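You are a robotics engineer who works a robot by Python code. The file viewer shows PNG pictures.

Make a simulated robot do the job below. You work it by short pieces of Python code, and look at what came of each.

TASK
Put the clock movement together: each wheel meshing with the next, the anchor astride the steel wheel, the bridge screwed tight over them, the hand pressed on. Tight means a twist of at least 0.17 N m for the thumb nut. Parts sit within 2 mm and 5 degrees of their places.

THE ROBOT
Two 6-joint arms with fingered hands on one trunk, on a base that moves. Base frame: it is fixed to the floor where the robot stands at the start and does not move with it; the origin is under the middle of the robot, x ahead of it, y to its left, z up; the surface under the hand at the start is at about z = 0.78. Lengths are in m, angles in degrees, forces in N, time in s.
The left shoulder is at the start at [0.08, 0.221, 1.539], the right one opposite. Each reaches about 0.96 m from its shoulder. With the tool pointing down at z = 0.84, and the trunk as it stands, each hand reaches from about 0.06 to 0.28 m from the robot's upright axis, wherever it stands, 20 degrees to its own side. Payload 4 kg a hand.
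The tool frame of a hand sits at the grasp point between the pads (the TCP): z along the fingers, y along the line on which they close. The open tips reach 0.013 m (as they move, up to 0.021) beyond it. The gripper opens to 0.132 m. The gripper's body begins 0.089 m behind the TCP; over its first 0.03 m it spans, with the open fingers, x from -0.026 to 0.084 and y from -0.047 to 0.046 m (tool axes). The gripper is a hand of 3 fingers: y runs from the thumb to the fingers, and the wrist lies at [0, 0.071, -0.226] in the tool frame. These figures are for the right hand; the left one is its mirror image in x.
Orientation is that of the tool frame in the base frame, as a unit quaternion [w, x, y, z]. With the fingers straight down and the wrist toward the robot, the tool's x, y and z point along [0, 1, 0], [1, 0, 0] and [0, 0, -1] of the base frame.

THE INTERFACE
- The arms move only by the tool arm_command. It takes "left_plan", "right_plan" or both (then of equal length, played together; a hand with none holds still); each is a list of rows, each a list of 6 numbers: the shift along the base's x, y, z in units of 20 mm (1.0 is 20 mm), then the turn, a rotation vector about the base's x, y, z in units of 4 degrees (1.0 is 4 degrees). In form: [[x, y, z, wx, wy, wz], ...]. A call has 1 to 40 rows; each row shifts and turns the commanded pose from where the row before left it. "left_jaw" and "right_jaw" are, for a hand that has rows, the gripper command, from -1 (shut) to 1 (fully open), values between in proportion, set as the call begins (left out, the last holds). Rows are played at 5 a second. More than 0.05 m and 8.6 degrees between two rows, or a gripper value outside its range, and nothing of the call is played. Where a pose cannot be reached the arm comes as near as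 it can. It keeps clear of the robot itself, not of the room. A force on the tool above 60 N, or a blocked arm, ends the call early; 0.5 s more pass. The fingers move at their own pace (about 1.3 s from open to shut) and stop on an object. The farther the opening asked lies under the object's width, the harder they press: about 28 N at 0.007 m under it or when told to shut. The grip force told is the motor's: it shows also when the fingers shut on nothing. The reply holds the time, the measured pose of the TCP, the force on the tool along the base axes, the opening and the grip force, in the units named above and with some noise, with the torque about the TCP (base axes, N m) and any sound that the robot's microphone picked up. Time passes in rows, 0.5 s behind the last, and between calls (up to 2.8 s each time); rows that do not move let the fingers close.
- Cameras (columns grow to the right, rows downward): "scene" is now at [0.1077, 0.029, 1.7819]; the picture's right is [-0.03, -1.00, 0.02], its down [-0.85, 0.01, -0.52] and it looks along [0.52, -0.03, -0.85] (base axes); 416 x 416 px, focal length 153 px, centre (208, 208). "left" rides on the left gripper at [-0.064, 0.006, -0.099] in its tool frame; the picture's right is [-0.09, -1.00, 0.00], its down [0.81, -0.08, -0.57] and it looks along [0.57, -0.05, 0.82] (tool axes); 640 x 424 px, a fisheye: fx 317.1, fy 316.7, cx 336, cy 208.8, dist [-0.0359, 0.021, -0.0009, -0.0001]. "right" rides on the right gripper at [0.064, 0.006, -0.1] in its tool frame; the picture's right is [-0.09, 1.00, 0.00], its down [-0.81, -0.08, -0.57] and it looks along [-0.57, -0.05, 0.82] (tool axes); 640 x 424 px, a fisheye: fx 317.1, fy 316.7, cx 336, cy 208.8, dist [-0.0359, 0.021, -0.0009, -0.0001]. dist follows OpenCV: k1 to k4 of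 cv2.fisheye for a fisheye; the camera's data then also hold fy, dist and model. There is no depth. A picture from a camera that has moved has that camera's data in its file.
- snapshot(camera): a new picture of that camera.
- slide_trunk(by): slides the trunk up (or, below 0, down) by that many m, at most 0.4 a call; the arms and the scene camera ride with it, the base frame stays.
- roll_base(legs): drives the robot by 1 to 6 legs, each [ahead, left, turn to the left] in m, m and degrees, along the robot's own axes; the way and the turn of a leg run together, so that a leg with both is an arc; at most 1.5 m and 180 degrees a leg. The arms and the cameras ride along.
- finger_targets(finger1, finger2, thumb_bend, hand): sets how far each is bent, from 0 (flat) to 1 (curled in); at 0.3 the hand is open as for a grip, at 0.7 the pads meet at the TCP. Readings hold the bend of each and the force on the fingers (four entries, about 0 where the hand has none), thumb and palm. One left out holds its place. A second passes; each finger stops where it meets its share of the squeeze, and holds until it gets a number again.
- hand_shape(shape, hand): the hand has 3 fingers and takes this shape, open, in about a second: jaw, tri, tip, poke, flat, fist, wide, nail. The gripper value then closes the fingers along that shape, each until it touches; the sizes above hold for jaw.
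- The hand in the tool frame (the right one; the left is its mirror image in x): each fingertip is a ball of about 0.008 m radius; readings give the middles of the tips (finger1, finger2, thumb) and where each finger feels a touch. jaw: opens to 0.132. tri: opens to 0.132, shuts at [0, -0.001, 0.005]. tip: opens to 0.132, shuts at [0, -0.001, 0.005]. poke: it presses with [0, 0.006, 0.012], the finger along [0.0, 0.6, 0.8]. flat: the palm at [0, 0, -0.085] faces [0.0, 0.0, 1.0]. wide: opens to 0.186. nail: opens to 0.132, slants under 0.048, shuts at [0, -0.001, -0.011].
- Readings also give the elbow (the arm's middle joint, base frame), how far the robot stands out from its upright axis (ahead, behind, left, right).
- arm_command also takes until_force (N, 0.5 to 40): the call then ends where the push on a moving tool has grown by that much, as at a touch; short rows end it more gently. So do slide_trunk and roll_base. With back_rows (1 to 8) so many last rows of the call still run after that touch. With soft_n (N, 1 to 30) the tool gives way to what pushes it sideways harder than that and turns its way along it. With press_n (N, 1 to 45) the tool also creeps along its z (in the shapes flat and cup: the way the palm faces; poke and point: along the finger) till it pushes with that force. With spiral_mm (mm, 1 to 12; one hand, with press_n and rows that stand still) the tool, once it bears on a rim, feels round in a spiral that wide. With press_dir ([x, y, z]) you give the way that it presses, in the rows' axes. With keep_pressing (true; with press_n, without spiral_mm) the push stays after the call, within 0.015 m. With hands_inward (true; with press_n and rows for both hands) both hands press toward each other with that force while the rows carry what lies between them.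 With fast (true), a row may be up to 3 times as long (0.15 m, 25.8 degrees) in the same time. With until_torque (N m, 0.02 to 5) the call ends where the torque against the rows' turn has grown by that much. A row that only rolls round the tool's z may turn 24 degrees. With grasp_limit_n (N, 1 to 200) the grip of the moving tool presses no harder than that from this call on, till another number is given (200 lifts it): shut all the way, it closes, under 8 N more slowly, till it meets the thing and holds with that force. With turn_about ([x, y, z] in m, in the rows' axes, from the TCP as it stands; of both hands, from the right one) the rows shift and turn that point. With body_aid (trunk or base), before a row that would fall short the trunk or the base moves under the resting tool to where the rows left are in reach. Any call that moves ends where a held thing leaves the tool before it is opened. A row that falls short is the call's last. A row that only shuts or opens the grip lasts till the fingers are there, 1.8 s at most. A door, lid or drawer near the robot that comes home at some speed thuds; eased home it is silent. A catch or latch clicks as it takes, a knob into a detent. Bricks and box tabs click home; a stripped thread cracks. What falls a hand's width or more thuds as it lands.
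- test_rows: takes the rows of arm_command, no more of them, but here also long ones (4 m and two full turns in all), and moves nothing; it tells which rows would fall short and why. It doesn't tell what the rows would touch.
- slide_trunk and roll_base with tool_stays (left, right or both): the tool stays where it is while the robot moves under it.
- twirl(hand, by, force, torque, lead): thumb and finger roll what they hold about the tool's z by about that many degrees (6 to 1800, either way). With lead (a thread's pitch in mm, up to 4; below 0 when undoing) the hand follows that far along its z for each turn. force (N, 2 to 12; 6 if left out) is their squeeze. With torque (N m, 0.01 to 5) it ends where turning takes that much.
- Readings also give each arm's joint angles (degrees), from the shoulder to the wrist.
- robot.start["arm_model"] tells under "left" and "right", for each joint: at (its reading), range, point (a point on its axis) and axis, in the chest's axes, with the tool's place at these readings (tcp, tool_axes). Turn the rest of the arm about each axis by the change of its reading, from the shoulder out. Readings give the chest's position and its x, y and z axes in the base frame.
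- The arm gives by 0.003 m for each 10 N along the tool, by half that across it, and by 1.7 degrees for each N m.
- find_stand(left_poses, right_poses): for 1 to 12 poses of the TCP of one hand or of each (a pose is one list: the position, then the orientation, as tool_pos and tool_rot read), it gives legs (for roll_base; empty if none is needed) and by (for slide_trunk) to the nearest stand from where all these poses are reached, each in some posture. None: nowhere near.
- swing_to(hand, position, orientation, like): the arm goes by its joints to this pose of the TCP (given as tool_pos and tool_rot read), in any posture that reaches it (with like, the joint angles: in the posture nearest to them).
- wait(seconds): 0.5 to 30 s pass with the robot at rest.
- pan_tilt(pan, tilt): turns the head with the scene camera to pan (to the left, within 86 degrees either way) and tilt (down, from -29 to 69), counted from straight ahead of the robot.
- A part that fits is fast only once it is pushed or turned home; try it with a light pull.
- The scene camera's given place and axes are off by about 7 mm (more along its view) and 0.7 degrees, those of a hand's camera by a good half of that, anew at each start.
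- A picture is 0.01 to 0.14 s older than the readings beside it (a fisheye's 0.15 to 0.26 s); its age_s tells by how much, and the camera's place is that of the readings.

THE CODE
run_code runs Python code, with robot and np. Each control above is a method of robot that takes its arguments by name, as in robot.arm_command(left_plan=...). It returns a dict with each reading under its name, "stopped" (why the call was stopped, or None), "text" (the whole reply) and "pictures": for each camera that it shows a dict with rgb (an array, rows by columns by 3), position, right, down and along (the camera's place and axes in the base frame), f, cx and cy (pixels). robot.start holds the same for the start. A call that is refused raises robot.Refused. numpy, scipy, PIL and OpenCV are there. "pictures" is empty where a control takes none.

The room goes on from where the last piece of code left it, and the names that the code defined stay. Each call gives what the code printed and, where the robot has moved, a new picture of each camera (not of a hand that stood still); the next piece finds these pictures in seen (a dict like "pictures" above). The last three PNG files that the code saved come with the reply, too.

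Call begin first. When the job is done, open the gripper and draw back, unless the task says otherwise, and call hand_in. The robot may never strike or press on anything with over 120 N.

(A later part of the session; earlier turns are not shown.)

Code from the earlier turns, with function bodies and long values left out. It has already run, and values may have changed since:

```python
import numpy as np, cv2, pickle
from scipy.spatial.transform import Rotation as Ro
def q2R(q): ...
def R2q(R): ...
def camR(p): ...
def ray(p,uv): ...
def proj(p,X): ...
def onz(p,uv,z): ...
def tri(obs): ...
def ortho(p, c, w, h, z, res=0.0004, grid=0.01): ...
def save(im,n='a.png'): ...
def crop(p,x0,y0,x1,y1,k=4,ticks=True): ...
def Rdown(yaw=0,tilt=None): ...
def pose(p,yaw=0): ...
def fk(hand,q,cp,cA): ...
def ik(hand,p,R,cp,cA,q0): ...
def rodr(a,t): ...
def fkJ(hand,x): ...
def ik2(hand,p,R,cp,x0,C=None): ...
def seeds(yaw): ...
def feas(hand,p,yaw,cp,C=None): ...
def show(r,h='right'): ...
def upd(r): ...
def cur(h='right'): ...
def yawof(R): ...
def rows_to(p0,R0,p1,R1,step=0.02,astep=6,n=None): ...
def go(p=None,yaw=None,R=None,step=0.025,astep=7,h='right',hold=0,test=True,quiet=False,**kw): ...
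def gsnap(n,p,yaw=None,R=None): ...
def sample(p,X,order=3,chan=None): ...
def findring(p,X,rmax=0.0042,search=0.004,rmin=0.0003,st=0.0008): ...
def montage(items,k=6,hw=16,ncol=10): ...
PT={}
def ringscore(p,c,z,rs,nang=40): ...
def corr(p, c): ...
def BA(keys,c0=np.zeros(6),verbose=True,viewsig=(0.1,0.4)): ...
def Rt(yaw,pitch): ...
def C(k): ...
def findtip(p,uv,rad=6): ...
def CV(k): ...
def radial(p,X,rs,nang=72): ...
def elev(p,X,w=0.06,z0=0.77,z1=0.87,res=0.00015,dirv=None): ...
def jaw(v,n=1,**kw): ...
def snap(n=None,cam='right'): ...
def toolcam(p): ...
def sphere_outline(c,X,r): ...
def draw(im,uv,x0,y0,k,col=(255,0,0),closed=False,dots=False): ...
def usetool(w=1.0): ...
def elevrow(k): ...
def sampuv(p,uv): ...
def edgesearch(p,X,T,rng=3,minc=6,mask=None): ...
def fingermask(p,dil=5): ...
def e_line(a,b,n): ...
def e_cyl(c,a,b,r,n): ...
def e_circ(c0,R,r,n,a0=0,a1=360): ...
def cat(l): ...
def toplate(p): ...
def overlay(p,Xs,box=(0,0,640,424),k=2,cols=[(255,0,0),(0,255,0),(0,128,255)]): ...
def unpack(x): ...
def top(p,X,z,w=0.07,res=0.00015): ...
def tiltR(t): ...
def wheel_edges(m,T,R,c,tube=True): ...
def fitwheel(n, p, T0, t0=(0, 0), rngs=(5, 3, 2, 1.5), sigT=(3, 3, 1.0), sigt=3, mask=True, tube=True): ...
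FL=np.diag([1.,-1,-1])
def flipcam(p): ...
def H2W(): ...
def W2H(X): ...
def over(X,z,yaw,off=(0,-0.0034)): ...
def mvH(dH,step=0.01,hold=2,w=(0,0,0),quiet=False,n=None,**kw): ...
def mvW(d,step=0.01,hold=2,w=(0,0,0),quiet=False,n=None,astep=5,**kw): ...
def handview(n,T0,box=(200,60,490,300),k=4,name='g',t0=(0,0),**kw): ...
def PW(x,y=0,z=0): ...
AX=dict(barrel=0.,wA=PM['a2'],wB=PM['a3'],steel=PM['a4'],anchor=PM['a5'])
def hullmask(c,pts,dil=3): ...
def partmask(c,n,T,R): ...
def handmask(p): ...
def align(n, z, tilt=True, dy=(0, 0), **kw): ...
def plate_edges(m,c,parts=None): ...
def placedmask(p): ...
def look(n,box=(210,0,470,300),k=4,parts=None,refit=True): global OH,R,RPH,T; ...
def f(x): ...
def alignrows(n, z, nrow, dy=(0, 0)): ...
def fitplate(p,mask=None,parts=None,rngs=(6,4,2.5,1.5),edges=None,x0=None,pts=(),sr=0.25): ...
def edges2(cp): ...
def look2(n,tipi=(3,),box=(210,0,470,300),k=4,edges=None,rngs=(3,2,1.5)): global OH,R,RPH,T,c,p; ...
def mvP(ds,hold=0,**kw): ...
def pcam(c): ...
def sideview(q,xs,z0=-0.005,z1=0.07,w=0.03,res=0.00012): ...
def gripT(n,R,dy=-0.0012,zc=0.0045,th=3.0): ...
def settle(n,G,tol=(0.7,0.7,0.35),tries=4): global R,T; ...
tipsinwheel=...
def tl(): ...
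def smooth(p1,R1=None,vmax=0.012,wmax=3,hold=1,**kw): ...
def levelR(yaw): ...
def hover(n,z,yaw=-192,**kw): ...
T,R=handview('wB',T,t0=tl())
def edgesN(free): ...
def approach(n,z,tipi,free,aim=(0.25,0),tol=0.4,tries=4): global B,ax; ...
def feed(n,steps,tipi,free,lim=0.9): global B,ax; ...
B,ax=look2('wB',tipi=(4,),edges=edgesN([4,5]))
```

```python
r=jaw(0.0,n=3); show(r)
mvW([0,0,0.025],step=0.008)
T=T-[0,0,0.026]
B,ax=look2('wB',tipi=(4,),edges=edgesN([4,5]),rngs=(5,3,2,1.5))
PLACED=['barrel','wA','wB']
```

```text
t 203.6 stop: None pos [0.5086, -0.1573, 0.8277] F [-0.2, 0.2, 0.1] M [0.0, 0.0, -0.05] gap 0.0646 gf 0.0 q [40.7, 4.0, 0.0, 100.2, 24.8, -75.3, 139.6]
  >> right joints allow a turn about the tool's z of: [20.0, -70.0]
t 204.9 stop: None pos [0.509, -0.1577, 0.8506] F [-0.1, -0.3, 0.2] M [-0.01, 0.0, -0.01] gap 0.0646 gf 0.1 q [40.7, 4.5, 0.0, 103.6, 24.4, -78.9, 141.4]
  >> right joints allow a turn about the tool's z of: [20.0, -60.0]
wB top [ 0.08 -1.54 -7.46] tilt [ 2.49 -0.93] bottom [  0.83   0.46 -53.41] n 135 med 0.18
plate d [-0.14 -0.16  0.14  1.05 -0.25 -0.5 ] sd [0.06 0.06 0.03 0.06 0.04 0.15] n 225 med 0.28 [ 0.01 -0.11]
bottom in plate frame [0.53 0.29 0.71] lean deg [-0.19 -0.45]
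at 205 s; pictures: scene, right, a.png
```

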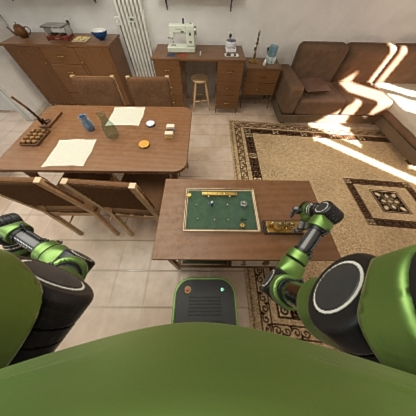

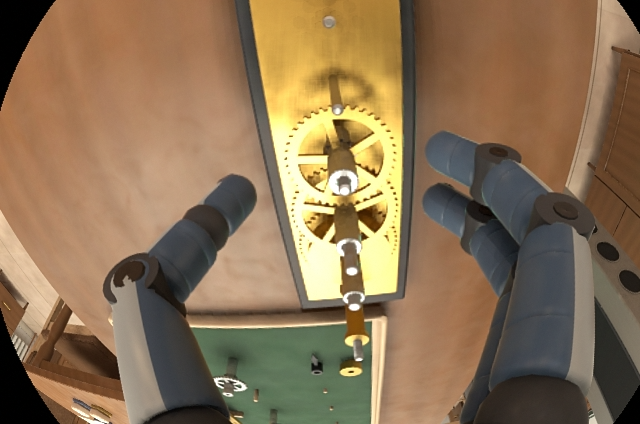

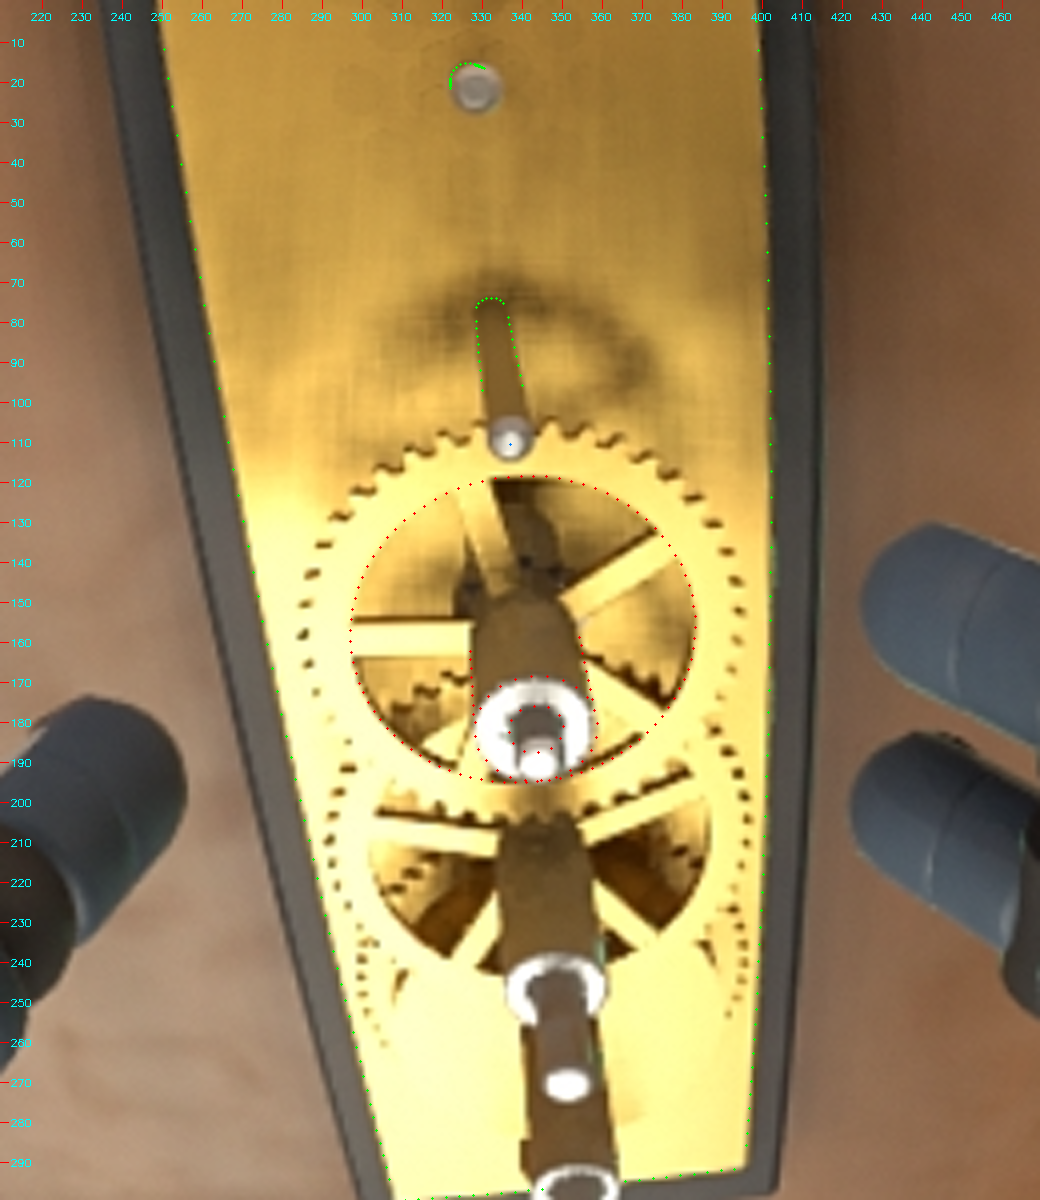

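```python
mvW([0,0,0.045],step=0.015,hold=0)
r=jaw(-0.2,n=1)
Rg=Rdown(-160)@FL@Ro.from_euler('x',-1.2,degrees=True).as_matrix()@FL
go(over(PT['steel'],0.885,-160,(0,-0.0016)),R=Rg,hold=0)
mvW([0,0,-0.028],step=0.012)
p=snap('g'); T,R,X,c=fitwheel('steel',p,W2H(PT['steel']),(1.2,0))
G=gripT('steel',R,dy=-0.0018,zc=0.0049)
mvH(T-G+[0,0,0.008],step=0.012)
T,R=handview('steel',G-[0,0,0.008],t0=tl())
G=gripT('steel',R,dy=-0.0018,zc=0.0049)
ok=settle('steel',G); print(ok,G)
```

```text
t 206.0 stop: None pos [0.5108, -0.1568, 0.8979] F [-1.0, 1.2, 0.7] M [0.0, -0.01, 0.03] gap 0.0646 gf 0.1 q [40.7, 6.3, 0.0, 109.3, 24.0, -85.7, 144.5]
  >> right joints allow a turn about the tool's z of: [20.0, -50.0]
t 210.1 stop: None pos [0.6999, 0.0616, 0.8828] F [-0.5, 0.8, -0.5] M [-0.02, -0.04, 0.04] gap 0.053 gf 0.0 q [5.5, 13.0, 0.0, 98.0, 22.7, -78.9, 144.9]
  >> right joints allow a turn about the tool's z of: [20.0, -70.0]
t 211.2 stop: None pos [0.6993, 0.0601, 0.8563] F [0.3, -0.9, 0.3] M [-0.02, 0.01, -0.01] gap 0.053 gf 0.1 q [5.6, 12.3, 0.0, 94.3, 23.0, -75.0, 143.1]
  >> right joints allow a turn about the tool's z of: [20.0, -70.0]
steel top [  0.02  -1.06 -26.05] tilt [ 0.94 -0.5 ] bottom [  0.42  -0.3  -72.04] n 132 med 0.12
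t 212.4 stop: None pos [0.6993, 0.0604, 0.828] F [-0.3, -0.7, -0.3] M [0.01, 0.0, 0.01] gap 0.053 gf 0.0 q [5.6, 11.8, 0.0, 90.4, 23.6, -70.9, 141.3]
  >> right joints allow a turn about the tool's z of: [20.0, -80.0]
steel top [ 0.34 -1.77  1.59] tilt [ 0.84 -0.51] bottom [  0.75  -1.1  -44.4 ] n 136 med 0.16
steel top [-0.16 -2.55  9.44] tilt [ 0.86 -0.43] bottom [  0.19  -1.86 -36.55] n 133 med 0.22
steel top [ 0.18 -1.81  9.41] tilt [ 0.82 -0.23] bottom [  0.37  -1.15 -36.58] n 129 med 0.2
steel top [-0.54 -2.16  8.62] tilt [ 0.56 -0.35] bottom [ -0.25  -1.71 -37.38] n 127 med 0.21
steel top [ 0.02 -1.29  9.5 ] tilt [ 0.8  -0.49] bottom [  0.42  -0.65 -36.49] n 132 med 0.19
False [-0.0001 -0.002   0.009 ]
at 215 s; pictures: scene, right, a.png
```

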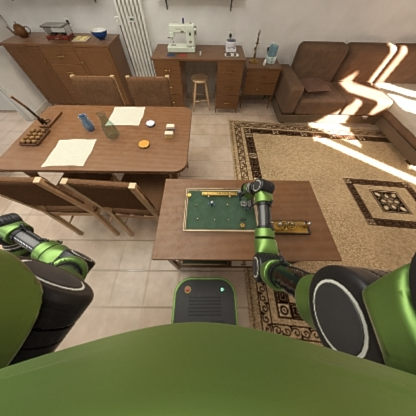

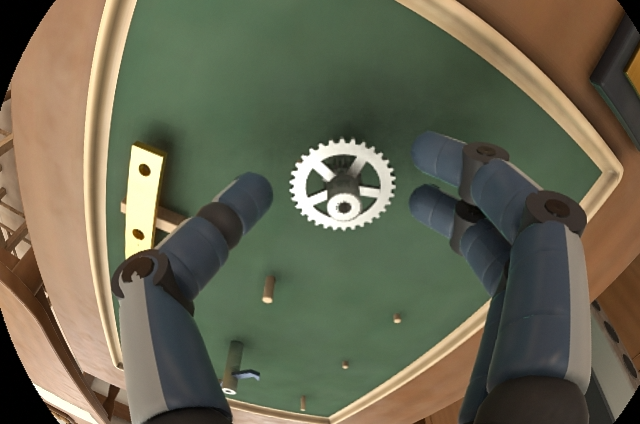

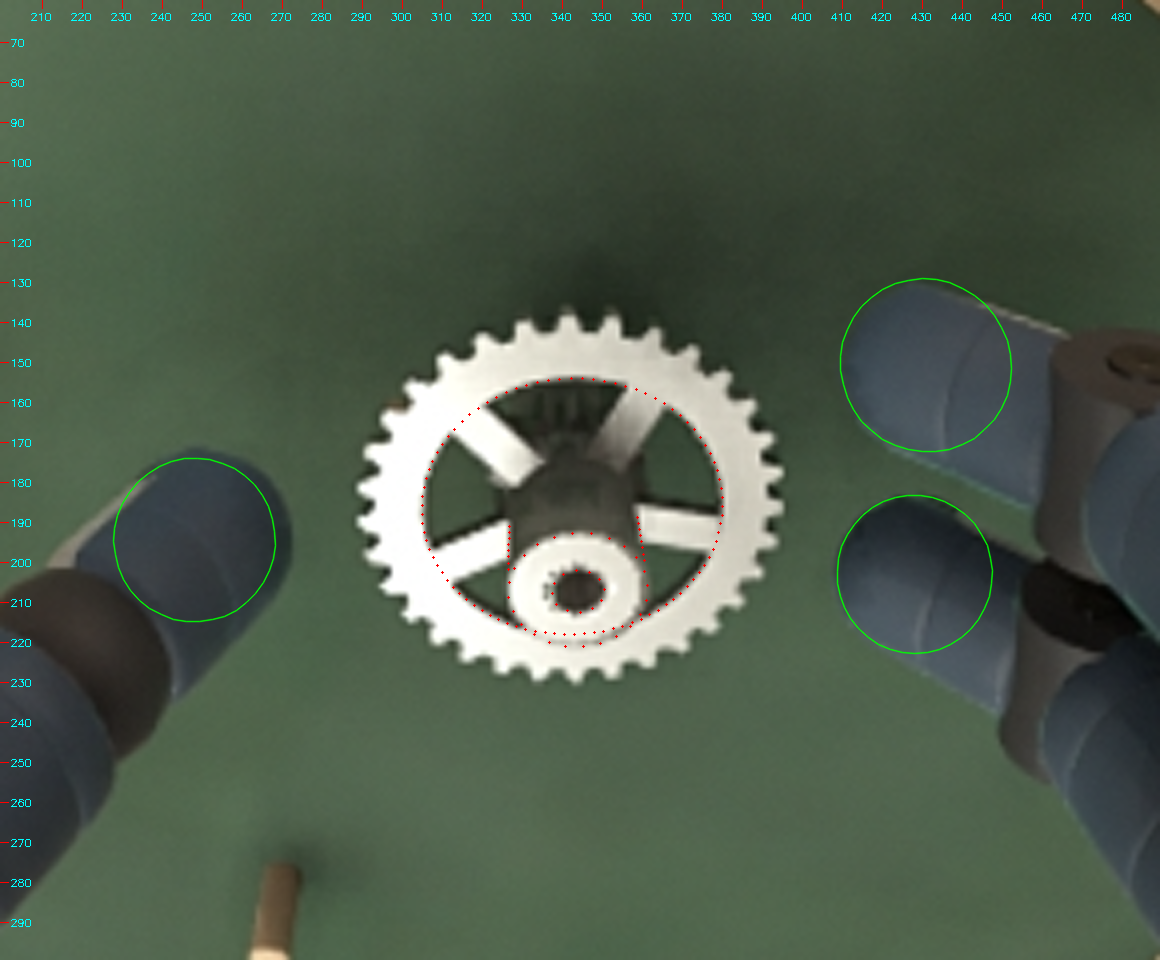

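```python
for i in range(4):
    e=(T-G)*1000
    if abs(e[0])<0.7 and abs(e[1])<0.8 and -0.5<e[2]<0.25: break
    mvH((T-G)*0.6,quiet=True); T,R=handview('steel',G,t0=tl())
r=jaw(-1,n=2,grasp_limit_n=5); show(r); print(r['right_fingertips'],r['right_finger forces'])
T,R=handview('steel',T,t0=tl()); tipsinwheel('steel')
```

```text
steel top [ 0.09 -2.24  8.91] tilt [ 1.11 -0.3 ] bottom [  0.33  -1.35 -37.08] n 130 med 0.21
t 217.6 stop: None pos [0.6995, 0.0606, 0.8203] F [0.5, -0.6, -0.7] M [0.0, 0.01, 0.0] gap 0.0314 gf 5.2 q [5.6, 11.7, 0.0, 89.4, 23.7, -69.9, 140.8]
  >> right joints allow a turn about the tool's z of: [20.0, -80.0]
[[0.0125, 0.0238, 0.0052], [-0.012, 0.0226, 0.0047], [0.0, -0.0235, 0.0032]] [2.5, 2.6, 0.0, 0.1, 4.7, 0.0]
steel top [ 0.69 -1.42  9.15] tilt [0.39 0.32] bottom [  0.43  -1.1  -36.85] n 131 med 0.19
tips in wheel frame [array([ 11.9, -22.5,  -0.2]), array([-12.6, -21.3,   0.1]), array([-0.6, 24.8,  1.4])]
at 218 s; pictures: scene, right, a.png
```

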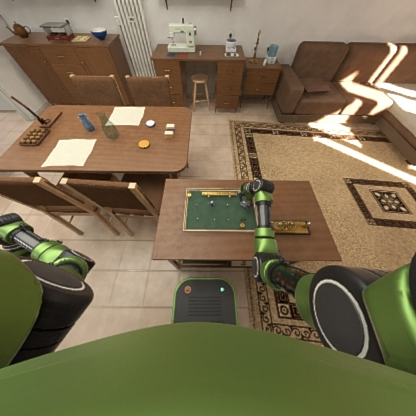

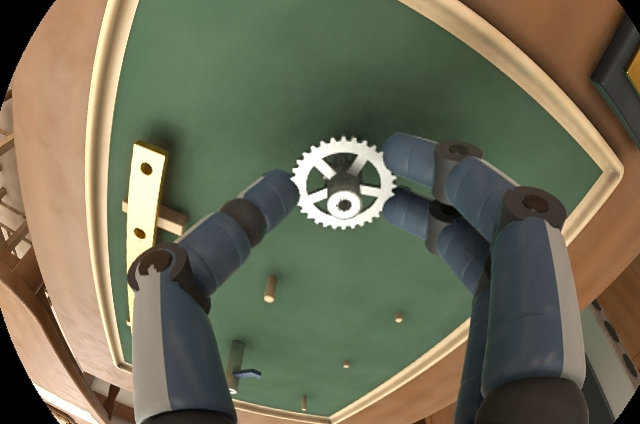

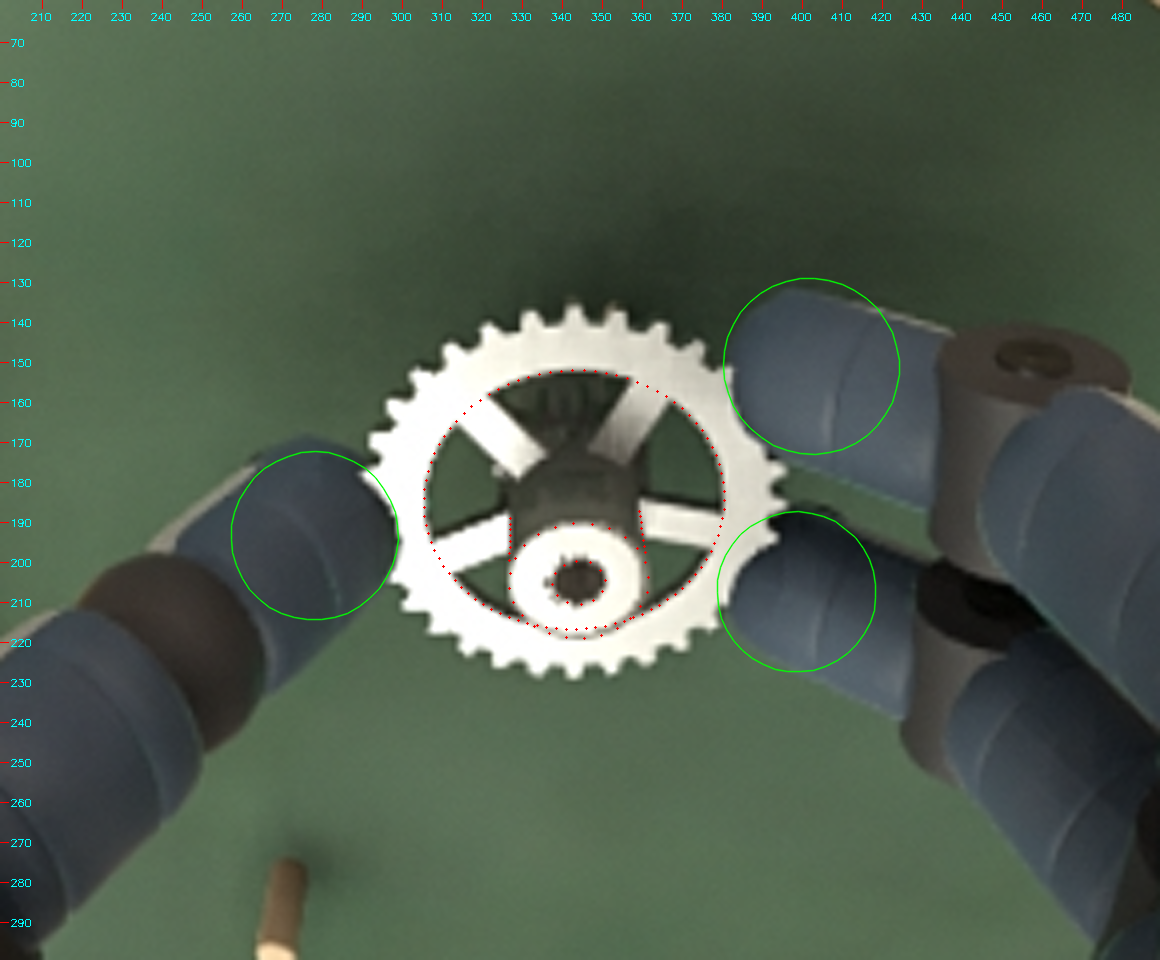

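```python
mvW([0,0,0.006],step=0.003,hold=0)
T,R=handview('steel',T,t0=tl())
mvW([0,0,0.018],step=0.004,hold=0)
smooth(cur()[0]+[0,0,0.05])
T,R=handview('steel',T,t0=tl())
smooth([0.60,-0.08,0.91],Rdown(-178))
T,R=handview('steel',T,t0=tl()); Tref,Rref=T.copy(),R.copy()
hover('steel',74)
B,ax=look2('steel',tipi=(5,),edges=edgesN([4,5]))
```

```text
t 218.4 stop: None pos [0.6994, 0.0607, 0.8266] F [-0.1, 0.9, 0.2] M [-0.01, 0.02, 0.0] gap 0.0307 gf 5.6 q [5.6, 11.7, 0.0, 90.3, 23.6, -70.8, 141.2]
  >> right joints allow a turn about the tool's z of: [20.0, -80.0]
steel top [ 0.57 -1.56  8.94] tilt [0.73 0.22] bottom [  0.39  -0.98 -37.06] n 133 med 0.18
t 219.7 stop: None pos [0.6999, 0.0607, 0.8455] F [0.5, -0.2, -0.3] M [0.0, 0.04, -0.03] gap 0.0307 gf 5.0 q [5.6, 12.2, 0.0, 92.8, 23.2, -73.4, 142.5]
  >> right joints allow a turn about the tool's z of: [20.0, -80.0]
t 221.4 stop: None pos [0.6991, 0.0592, 0.8953] F [-0.3, -1.0, -0.8] M [-0.01, -0.02, -0.02] gap 0.0307 gf 5.0 q [5.7, 13.8, 0.0, 99.2, 22.5, -80.8, 145.6]
  >> right joints allow a turn about the tool's z of: [20.0, -60.0]
steel top [ 0.69 -1.57  9.18] tilt [0.88 0.12] bottom [  0.59  -0.86 -36.82] n 134 med 0.2
t 225.7 stop: None pos [0.6003, -0.0778, 0.9114] F [-0.2, 0.0, 0.1] M [0.04, -0.01, 0.02] gap 0.0311 gf 5.4 q [26.0, 8.8, 0.0, 108.2, 24.2, -84.9, 145.2]
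  >> right joints allow a turn about the tool's z of: [20.0, -50.0]
steel top [ 0.12 -0.8   9.11] tilt [ 0.46 -1.3 ] bottom [  1.16  -0.43 -36.88] n 128 med 0.17
t 229.4 stop: None pos [0.5026, -0.1878, 0.9078] F [0.1, 0.0, -0.9] M [0.02, 0.01, 0.02] gap 0.0307 gf 4.9 q [44.9, 9.0, 0.0, 107.3, 27.6, -86.4, 141.4]
  >> right joints allow a turn about the tool's z of: [30.0, -50.0]
steel top [-0.17 -0.61  8.52] tilt [ 0.17 -1.42] bottom [  0.97  -0.47 -37.47] n 123 med 0.16
plate d [-0.45 -0.37  0.03  0.03  0.09  0.91] sd [0.08 0.07 0.04 0.1  0.13 0.22] n 248 med 0.23 [ 0.32 -0.18]
bottom in plate frame [ 1.2   1.33 72.41] lean deg [-0.16 -0.61]
at 229 s; pictures: scene, right, a.png
```

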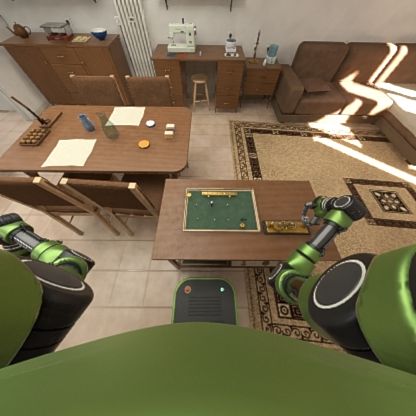

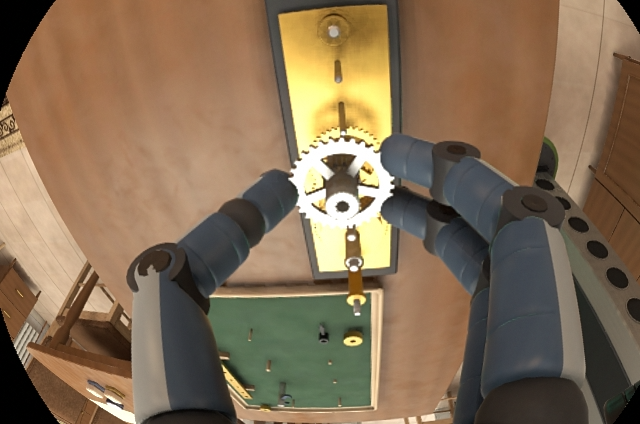

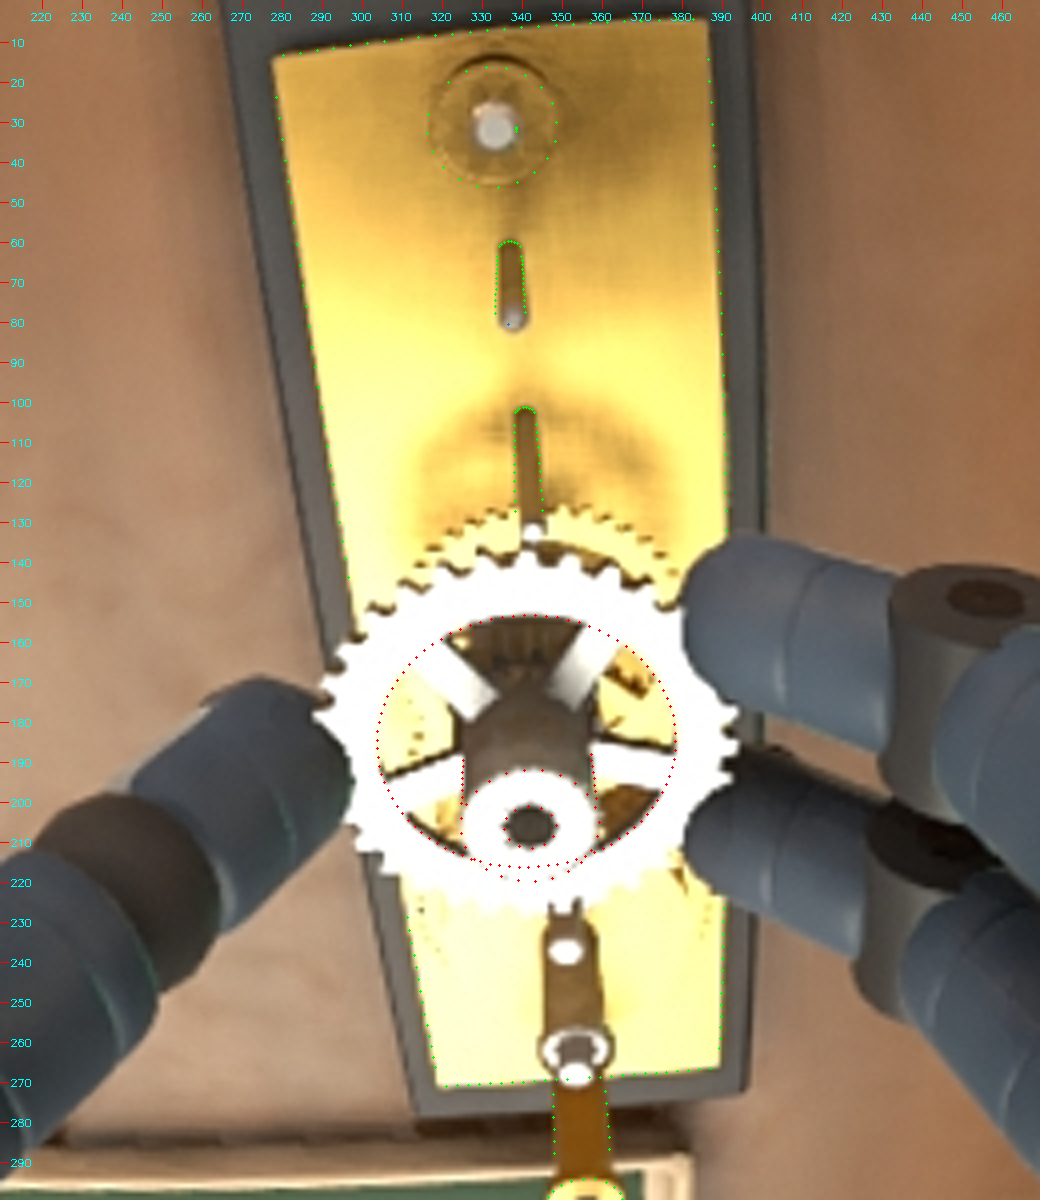

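```python
ok=approach('steel',55.0,(5,),[4,5],aim=(0.35,0),tol=0.45,tries=5); print(ok)
if ok: ok=feed('steel',[4.5,3],(5,),[4,5])
```

```text
steel top [-0.17 -0.65  8.51] tilt [ 0.35 -1.4 ] bottom [  0.95  -0.37 -37.48] n 122 med 0.16
plate d [-0.3  -0.06  0.04 -0.12  1.57 -0.72] sd [0.08 0.06 0.04 0.08 0.1  0.2 ] n 247 med 0.22 [ 0.24 -0.03]
bottom in plate frame [ 0.18 -0.13 58.64] lean deg [-0.03  0.06]
steel top [ 0.04 -0.72  8.9 ] tilt [ 0.58 -1.47] bottom [  1.22  -0.25 -37.08] n 122 med 0.2
plate d [ 0.27  0.16 -0.35 -3.81  4.    5.24] sd [0.09 0.08 0.05 0.08 0.11 0.3 ] n 167 med 0.39 [0.05 0.02]
bottom in plate frame [ 3.17 -4.21 49.16] lean deg [-0.31  0.39]
steel top [-0.13 -0.65  8.6 ] tilt [ 0.34 -1.44] bottom [  1.03  -0.38 -37.39] n 122 med 0.17
plate d [-0.31 -0.21  0.07 -0.38  0.85  1.24] sd [0.08 0.07 0.03 0.08 0.1  0.23] n 246 med 0.23 [ 0.22 -0.22]
bottom in plate frame [-1.76  3.8  59.56] lean deg [0.08 0.06]
steel top [-0.03 -0.71  8.76] tilt [ 0.52 -1.47] bottom [  1.15  -0.29 -37.23] n 123 med 0.17
plate d [-0.87 -0.72  0.12 -1.81  1.92  0.58] sd [0.08 0.07 0.04 0.08 0.1  0.22] n 236 med 0.45 [ 0.5  -0.28]
bottom in plate frame [ 0.56 -0.86 55.2 ] lean deg [ 0.58 -0.84]
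steel top [ 0.09 -0.72  8.97] tilt [ 0.58 -1.45] bottom [  1.26  -0.26 -37.01] n 123 med 0.19
plate d [-1.02 -1.07  0.18 -2.12  1.78  1.24] sd [0.09 0.07 0.04 0.08 0.11 0.23] n 231 med 0.56 [ 0.44 -0.37]
bottom in plate frame [ 1.34  0.07 54.88] lean deg [0.5  0.05]
False
at 234 s; pictures: scene, right, a.png
```

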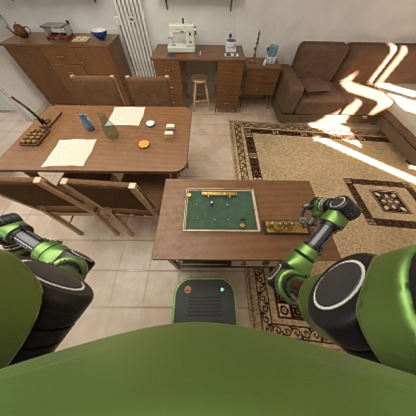

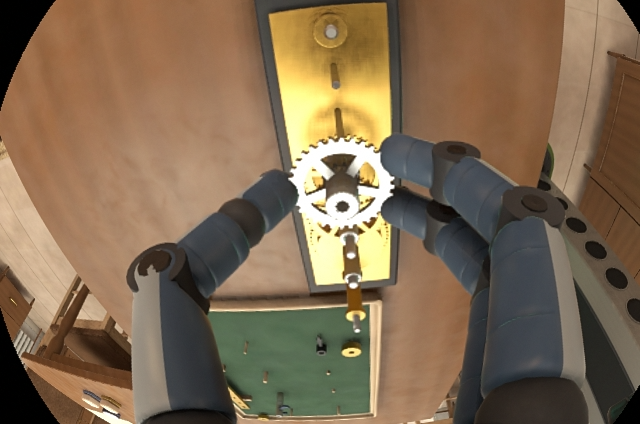

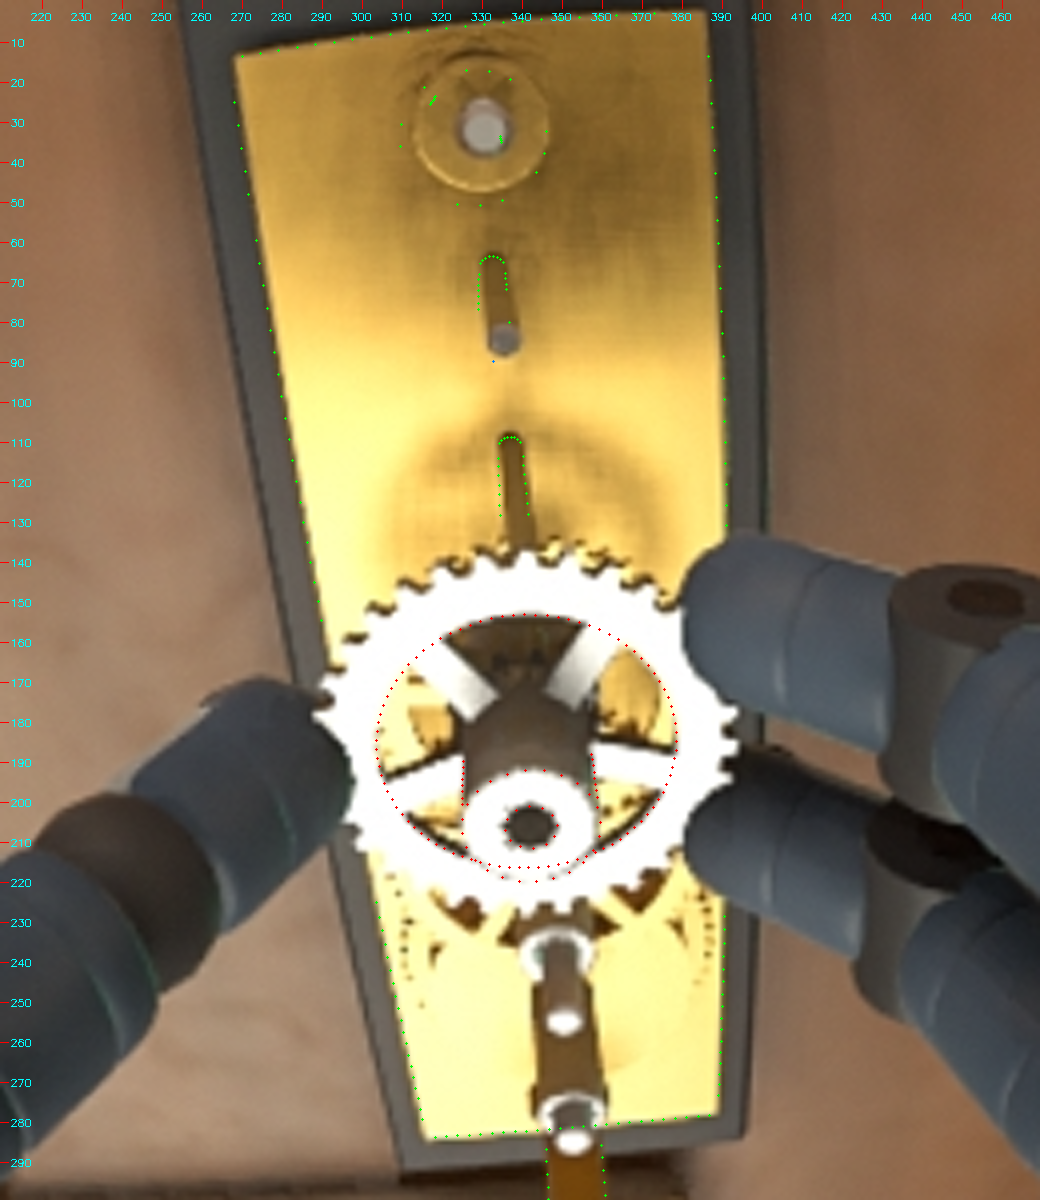

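```python
B,ax=look2('steel',tipi=(),edges=edgesN([4,5]))
def approach(n,z,tipi,free,aim=(0.25,0),tol=0.4,tries=4,first=3):
    global B,ax
    for i in range(tries):
        e=B[:2]-[AX[n],0]-np.array(aim)
        if np.abs(e).max()<tol and abs(B[2]-z)<1.2 and np.degrees(np.hypot(*ax[:2]))<1.2: return True
        if B[2]<z+4 and np.abs(e).max()>2.5: return False
        align(n,z+(first if B[2]>z+8 else 0),dy=np.array(aim)+(0.25*e if B[2]<z+8 else 0),step=0.004,tilt=(np.degrees(np.hypot(*ax[:2]))>0.7),quiet=True)
        B,ax=look2(n,tipi=tipi,edges=edgesN(free))
    e=B[:2]-[AX[n],0]-np.array(aim)
    return np.abs(e).max()<tol
ok=approach('steel',55.0,(),[4,5],aim=(0.35,0),tol=0.4,tries=5); print(ok)
```

```text
steel top [-0.26 -0.64  8.34] tilt [ 0.32 -1.35] bottom [  0.83  -0.39 -37.65] n 119 med 0.15
plate d [-0.05  0.01  0.01  0.06  0.06 -0.73] sd [0.09 0.09 0.03 0.13 0.13 0.25] n 262 med 0.18 []
bottom in plate frame [-0.53  1.06 56.3 ] lean deg [-0.48  1.27]
steel top [ 0.05 -0.72  8.9 ] tilt [ 0.58 -1.42] bottom [  1.19  -0.26 -37.08] n 125 med 0.2
plate d [ 0.2  -0.04 -0.03  0.29 -0.5  -0.81] sd [0.09 0.09 0.03 0.14 0.13 0.25] n 249 med 0.21 []
bottom in plate frame [ 0.03 -0.36 55.61] lean deg [-0.13  0.08]
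True
at 235 s; pictures: scene, a.png
```

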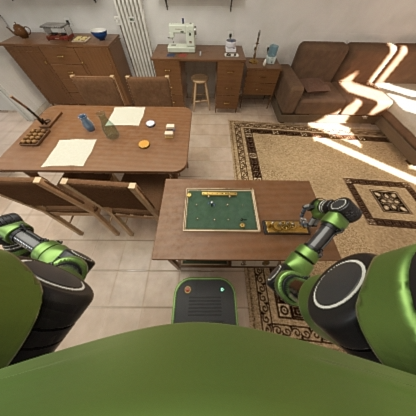

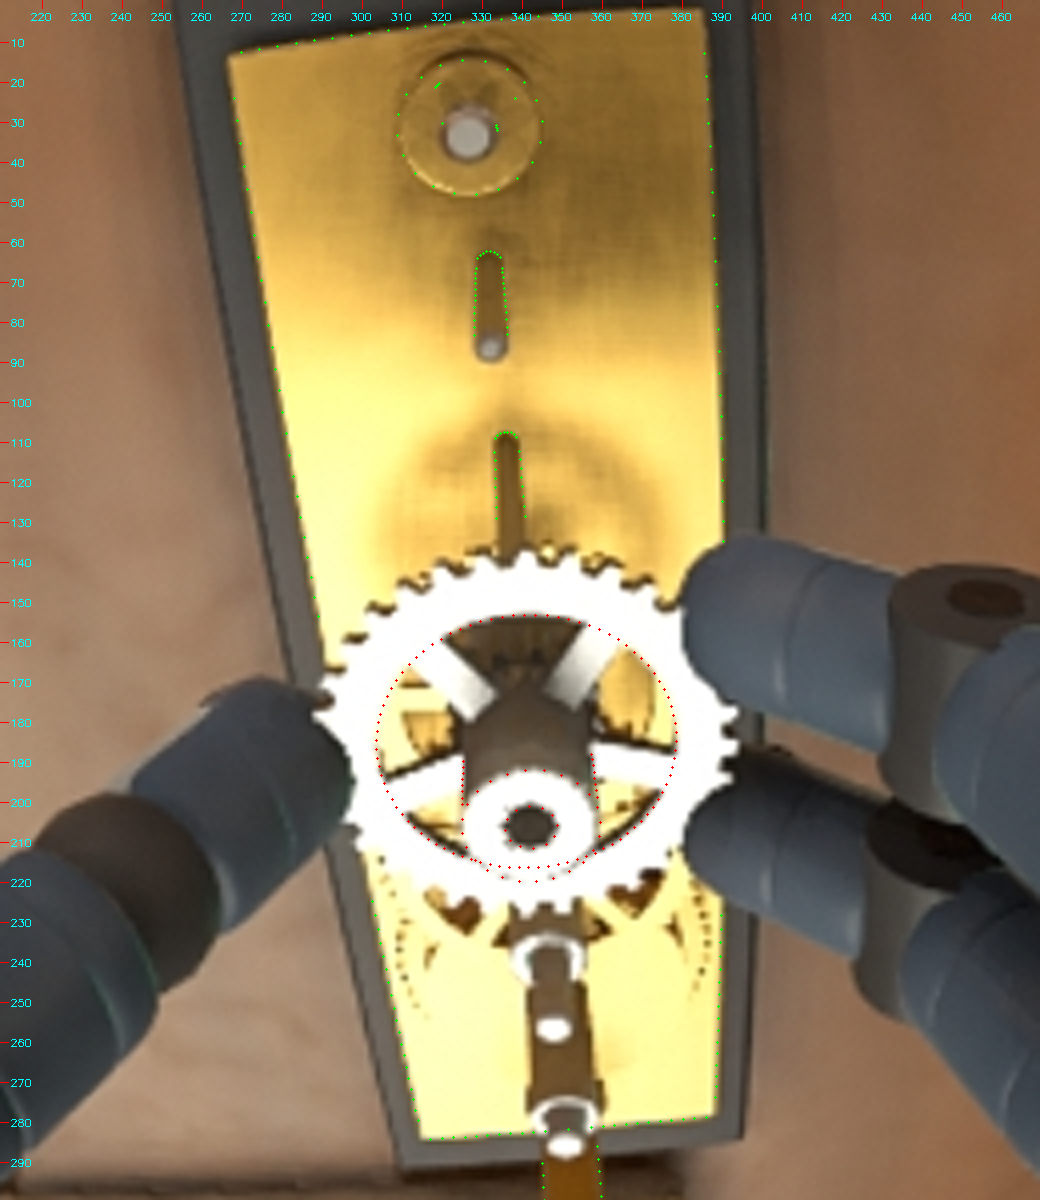

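```python
r=mvP([(0.3,0.3,-1)],hold=1); B,ax=look2('steel',tipi=(),edges=edgesN([4,5]))
e=B[:2]-[AX['steel']+0.3,0]
if np.abs(e).max()<0.6: ok=feed('steel',[3.5,3],(),[4,5])
```

```text
t 235.4 stop: None pos [0.5019, -0.1866, 0.8869] F [0.3, -0.1, -0.1] M [-0.01, 0.0, -0.03] gap 0.0307 gf 4.8 q [44.9, 8.2, 0.0, 105.0, 27.6, -84.0, 140.2]
  >> right joints allow a turn about the tool's z of: [30.0, -50.0]
[2.7, 2.2, 0.0, 0.0, 4.5, 0.0]
steel top [-0.23 -0.62  8.41] tilt [ 0.24 -1.36] bottom [  0.86  -0.43 -37.58] n 120 med 0.16
plate d [ 0.08  0.    0.06 -0.11  0.35 -1.67] sd [0.09 0.09 0.03 0.13 0.12 0.24] n 259 med 0.18 []
bottom in plate frame [ 0.3  -0.3  53.98] lean deg [-0.16  0.05]
t 236.9 stop: None pos [0.5016, -0.1861, 0.8851] F [-0.2, -0.4, -0.8] M [0.0, 0.01, 0.01] gap 0.0296 gf 5.0 q [44.8, 8.0, 0.0, 104.6, 27.6, -83.5, 140.0]
  >> right joints allow a turn about the tool's z of: [30.0, -60.0]
[2.1, 2.9, 0.0, 0.1, 4.7, 0.0]
steel top [ 0.37 -0.85  8.97] tilt [ 0.59 -0.86] bottom [  1.06  -0.37 -37.03] n 125 med 0.18
plate d [-0.04 -0.02  0.02 -0.42 -0.53  0.53] sd [0.09 0.09 0.03 0.13 0.12 0.24] n 258 med 0.21 []
bottom in plate frame [ 0.35  0.2  50.52] lean deg [ 0.35 -0.26]
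t 237.9 stop: None pos [0.5018, -0.1869, 0.8819] F [-0.7, 0.3, -0.8] M [0.01, -0.02, 0.01] gap 0.0294 gf 4.8 q [44.9, 8.0, 0.0, 104.2, 27.7, -83.1, 139.7]
  >> right joints allow a turn about the tool's z of: [30.0, -60.0]
[2.1, 3.0, 0.1, 0.0, 4.6, 0.0]
steel top [ 1.07 -1.42  8.82] tilt [0.99 0.73] bottom [  0.48  -0.63 -37.17] n 129 med 0.18
plate d [ 0.02 -0.09  0.04 -0.29  0.06 -0.5 ] sd [0.09 0.08 0.03 0.12 0.11 0.23] n 256 med 0.21 []
bottom in plate frame [ 0.4  -0.26 48.22] lean deg [ 1.93 -0.68]
at 238 s; pictures: scene, right, a.png
```

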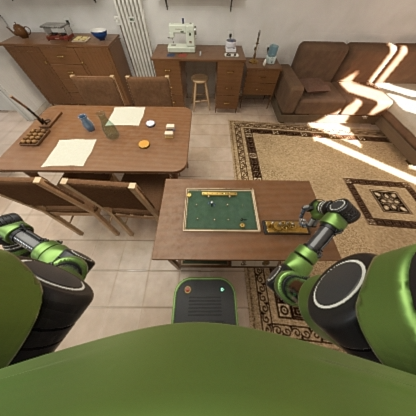

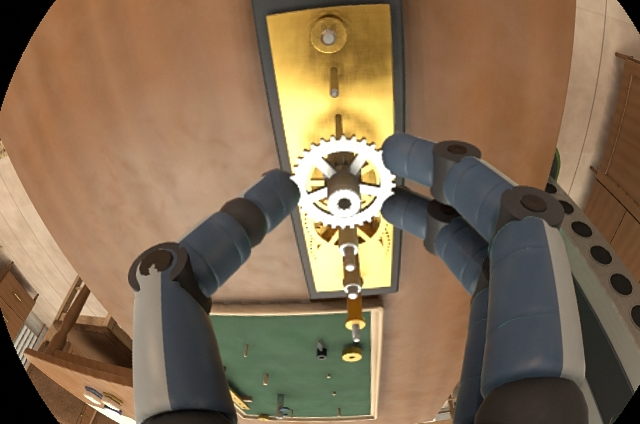

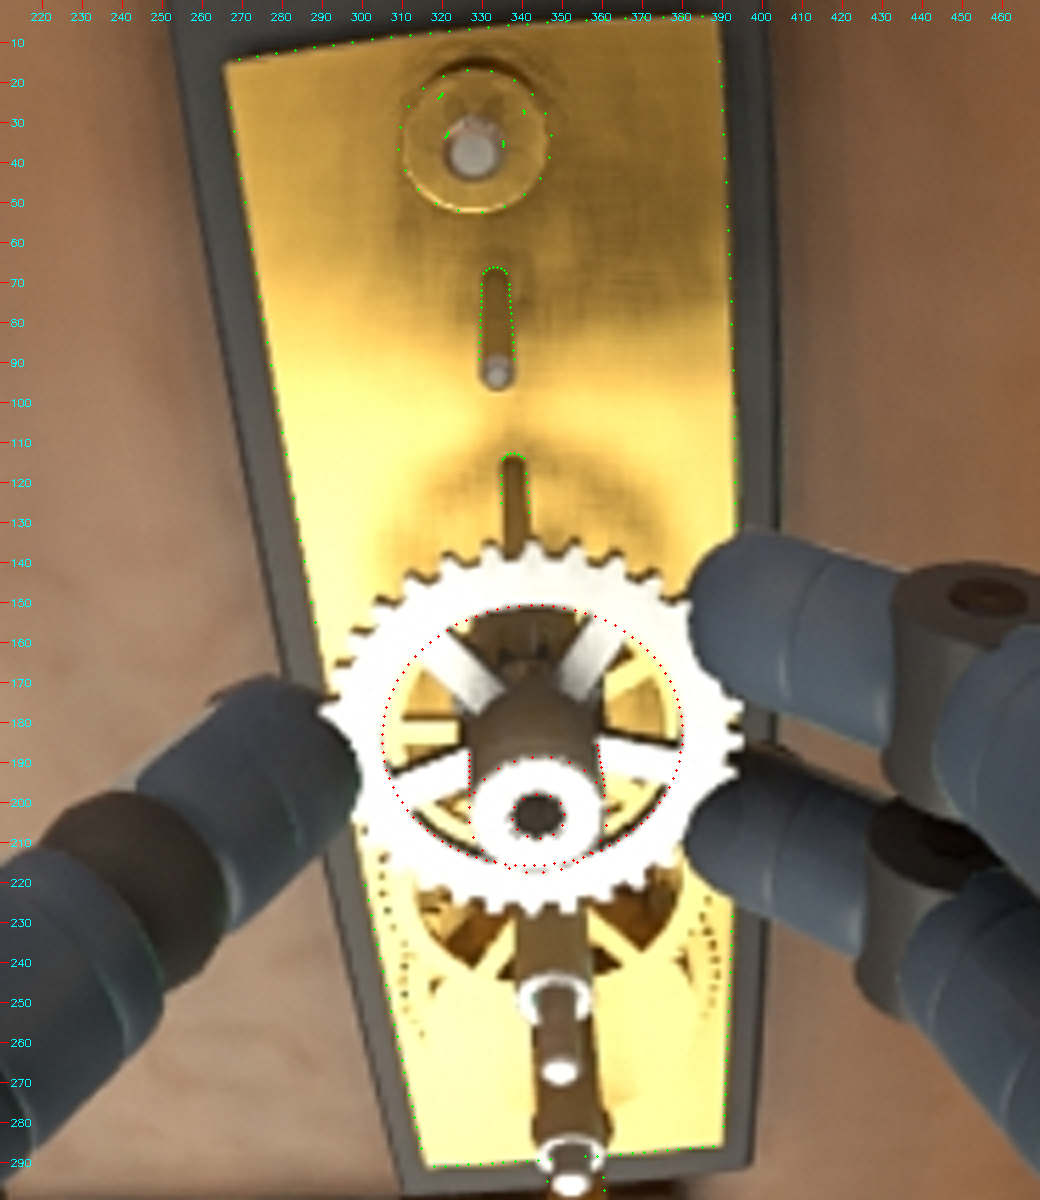

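```python
def slide(n,zs,free,hgrip,aim=(0.4,0),gain=0.6):
    global B,ax
    for z in zs:
        e=B[:2]+ax[:2]*hgrip-[AX[n],0]-np.array(aim); e=np.clip(e,-1.5,1.5); dz=B[2]-z; k=int(np.ceil(dz/2))
        B1=T-R[:,2]*0.046
        r=mvP([(-gain*e[0]/2,-gain*e[1]/2,-dz/k)]*2+[(0,0,-dz/k)]*(k-2),hold=1,until_force=2.5)
        B,ax=look2(n,tipi=(),edges=edgesN(free))
        sh=(T-R[:,2]*0.046-B1)*1000
        if r['stopped'] or abs(sh[2])>1.2: print('HALT',sh); return False
    return True
ok=slide('steel',[40,30,18,8],[5],32)
```

```text
t 239.3 stop: None pos [0.5016, -0.1877, 0.8742] F [-0.1, 1.4, 0.2] M [0.02, 0.03, 0.0] gap 0.0293 gf 4.3 q [44.8, 7.7, 0.0, 103.2, 27.7, -81.9, 139.3]
  >> right joints allow a turn about the tool's z of: [30.0, -60.0]
[2.4, 2.9, 0.1, 0.0, 4.6, 0.1]
steel top [ 0.7  -1.31  8.75] tilt [ 0.22 -0.44] bottom [  1.05  -1.13 -37.25] n 131 med 0.16
plate d [ 0.01 -0.01  0.05  1.35 -0.91 -0.05] sd [0.08 0.08 0.03 0.11 0.09 0.23] n 234 med 0.18 []
bottom in plate frame [ 0.15  0.13 40.01] lean deg [0.75 0.16]
t 241.0 stop: None pos [0.5036, -0.1862, 0.8636] F [-0.6, 0.2, 0.0] M [-0.01, 0.01, 0.01] gap 0.0293 gf 4.6 q [44.7, 7.2, 0.0, 102.0, 27.8, -80.4, 138.5]
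  >> right joints allow a turn about the tool's z of: [30.0, -60.0]
[2.7, 2.7, 0.0, 0.0, 4.9, 0.1]
steel top [ 0.07 -1.2   8.01] tilt [ 0.48 -1.23] bottom [  1.05  -0.82 -37.98] n 115 med 0.15
plate d [-0.06  0.04  0.05 -0.08  1.03 -0.51] sd [0.08 0.08 0.03 0.09 0.08 0.21] n 238 med 0.19 []
bottom in plate frame [-0.28  0.18 29.12] lean deg [-0.08 -0.17]
t 242.5 stop: None pos [0.5028, -0.1873, 0.8521] F [-0.4, -0.2, 0.4] M [0.03, 0.0, 0.01] gap 0.0292 gf 5.2 q [44.8, 7.0, 0.0, 100.4, 28.0, -78.8, 137.6]
  >> right joints allow a turn about the tool's z of: [30.0, -60.0]
[2.5, 3.1, 0.0, 0.0, 4.9, 0.0]
steel top [ 0.18 -1.26  8.56] tilt [ 0.55 -1.  ] bottom [  0.98  -0.82 -37.43] n 126 med 0.19
plate d [-0.19  0.02  0.15  0.83  0.53 -0.81] sd [0.08 0.07 0.03 0.07 0.06 0.19] n 230 med 0.2 []
bottom in plate frame [-0.05  0.16 18.5 ] lean deg [ 0.24 -0.27]
t 244.1 stop: None pos [0.5026, -0.1865, 0.8429] F [0.9, -0.2, 0.0] M [0.0, -0.04, 0.0] gap 0.0292 gf 5.0 q [44.8, 6.6, 0.0, 99.2, 28.1, -77.4, 136.7]
  >> right joints allow a turn about the tool's z of: [30.0, -60.0]
[2.7, 2.7, 0.0, 0.0, 5.0, 0.0]
steel top [-0.49 -1.11  8.29] tilt [ 0.37 -2.23] bottom [  1.31  -0.81 -37.67] n 121 med 0.19
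plate d [-0.17 -0.    0.1  -0.02  0.45  0.47] sd [0.07 0.06 0.03 0.06 0.05 0.17] n 242 med 0.22 []
bottom in plate frame [ 0.33 -0.13  7.75] lean deg [-0.97 -0.08]
at 244 s; pictures: scene, right, a.png
```

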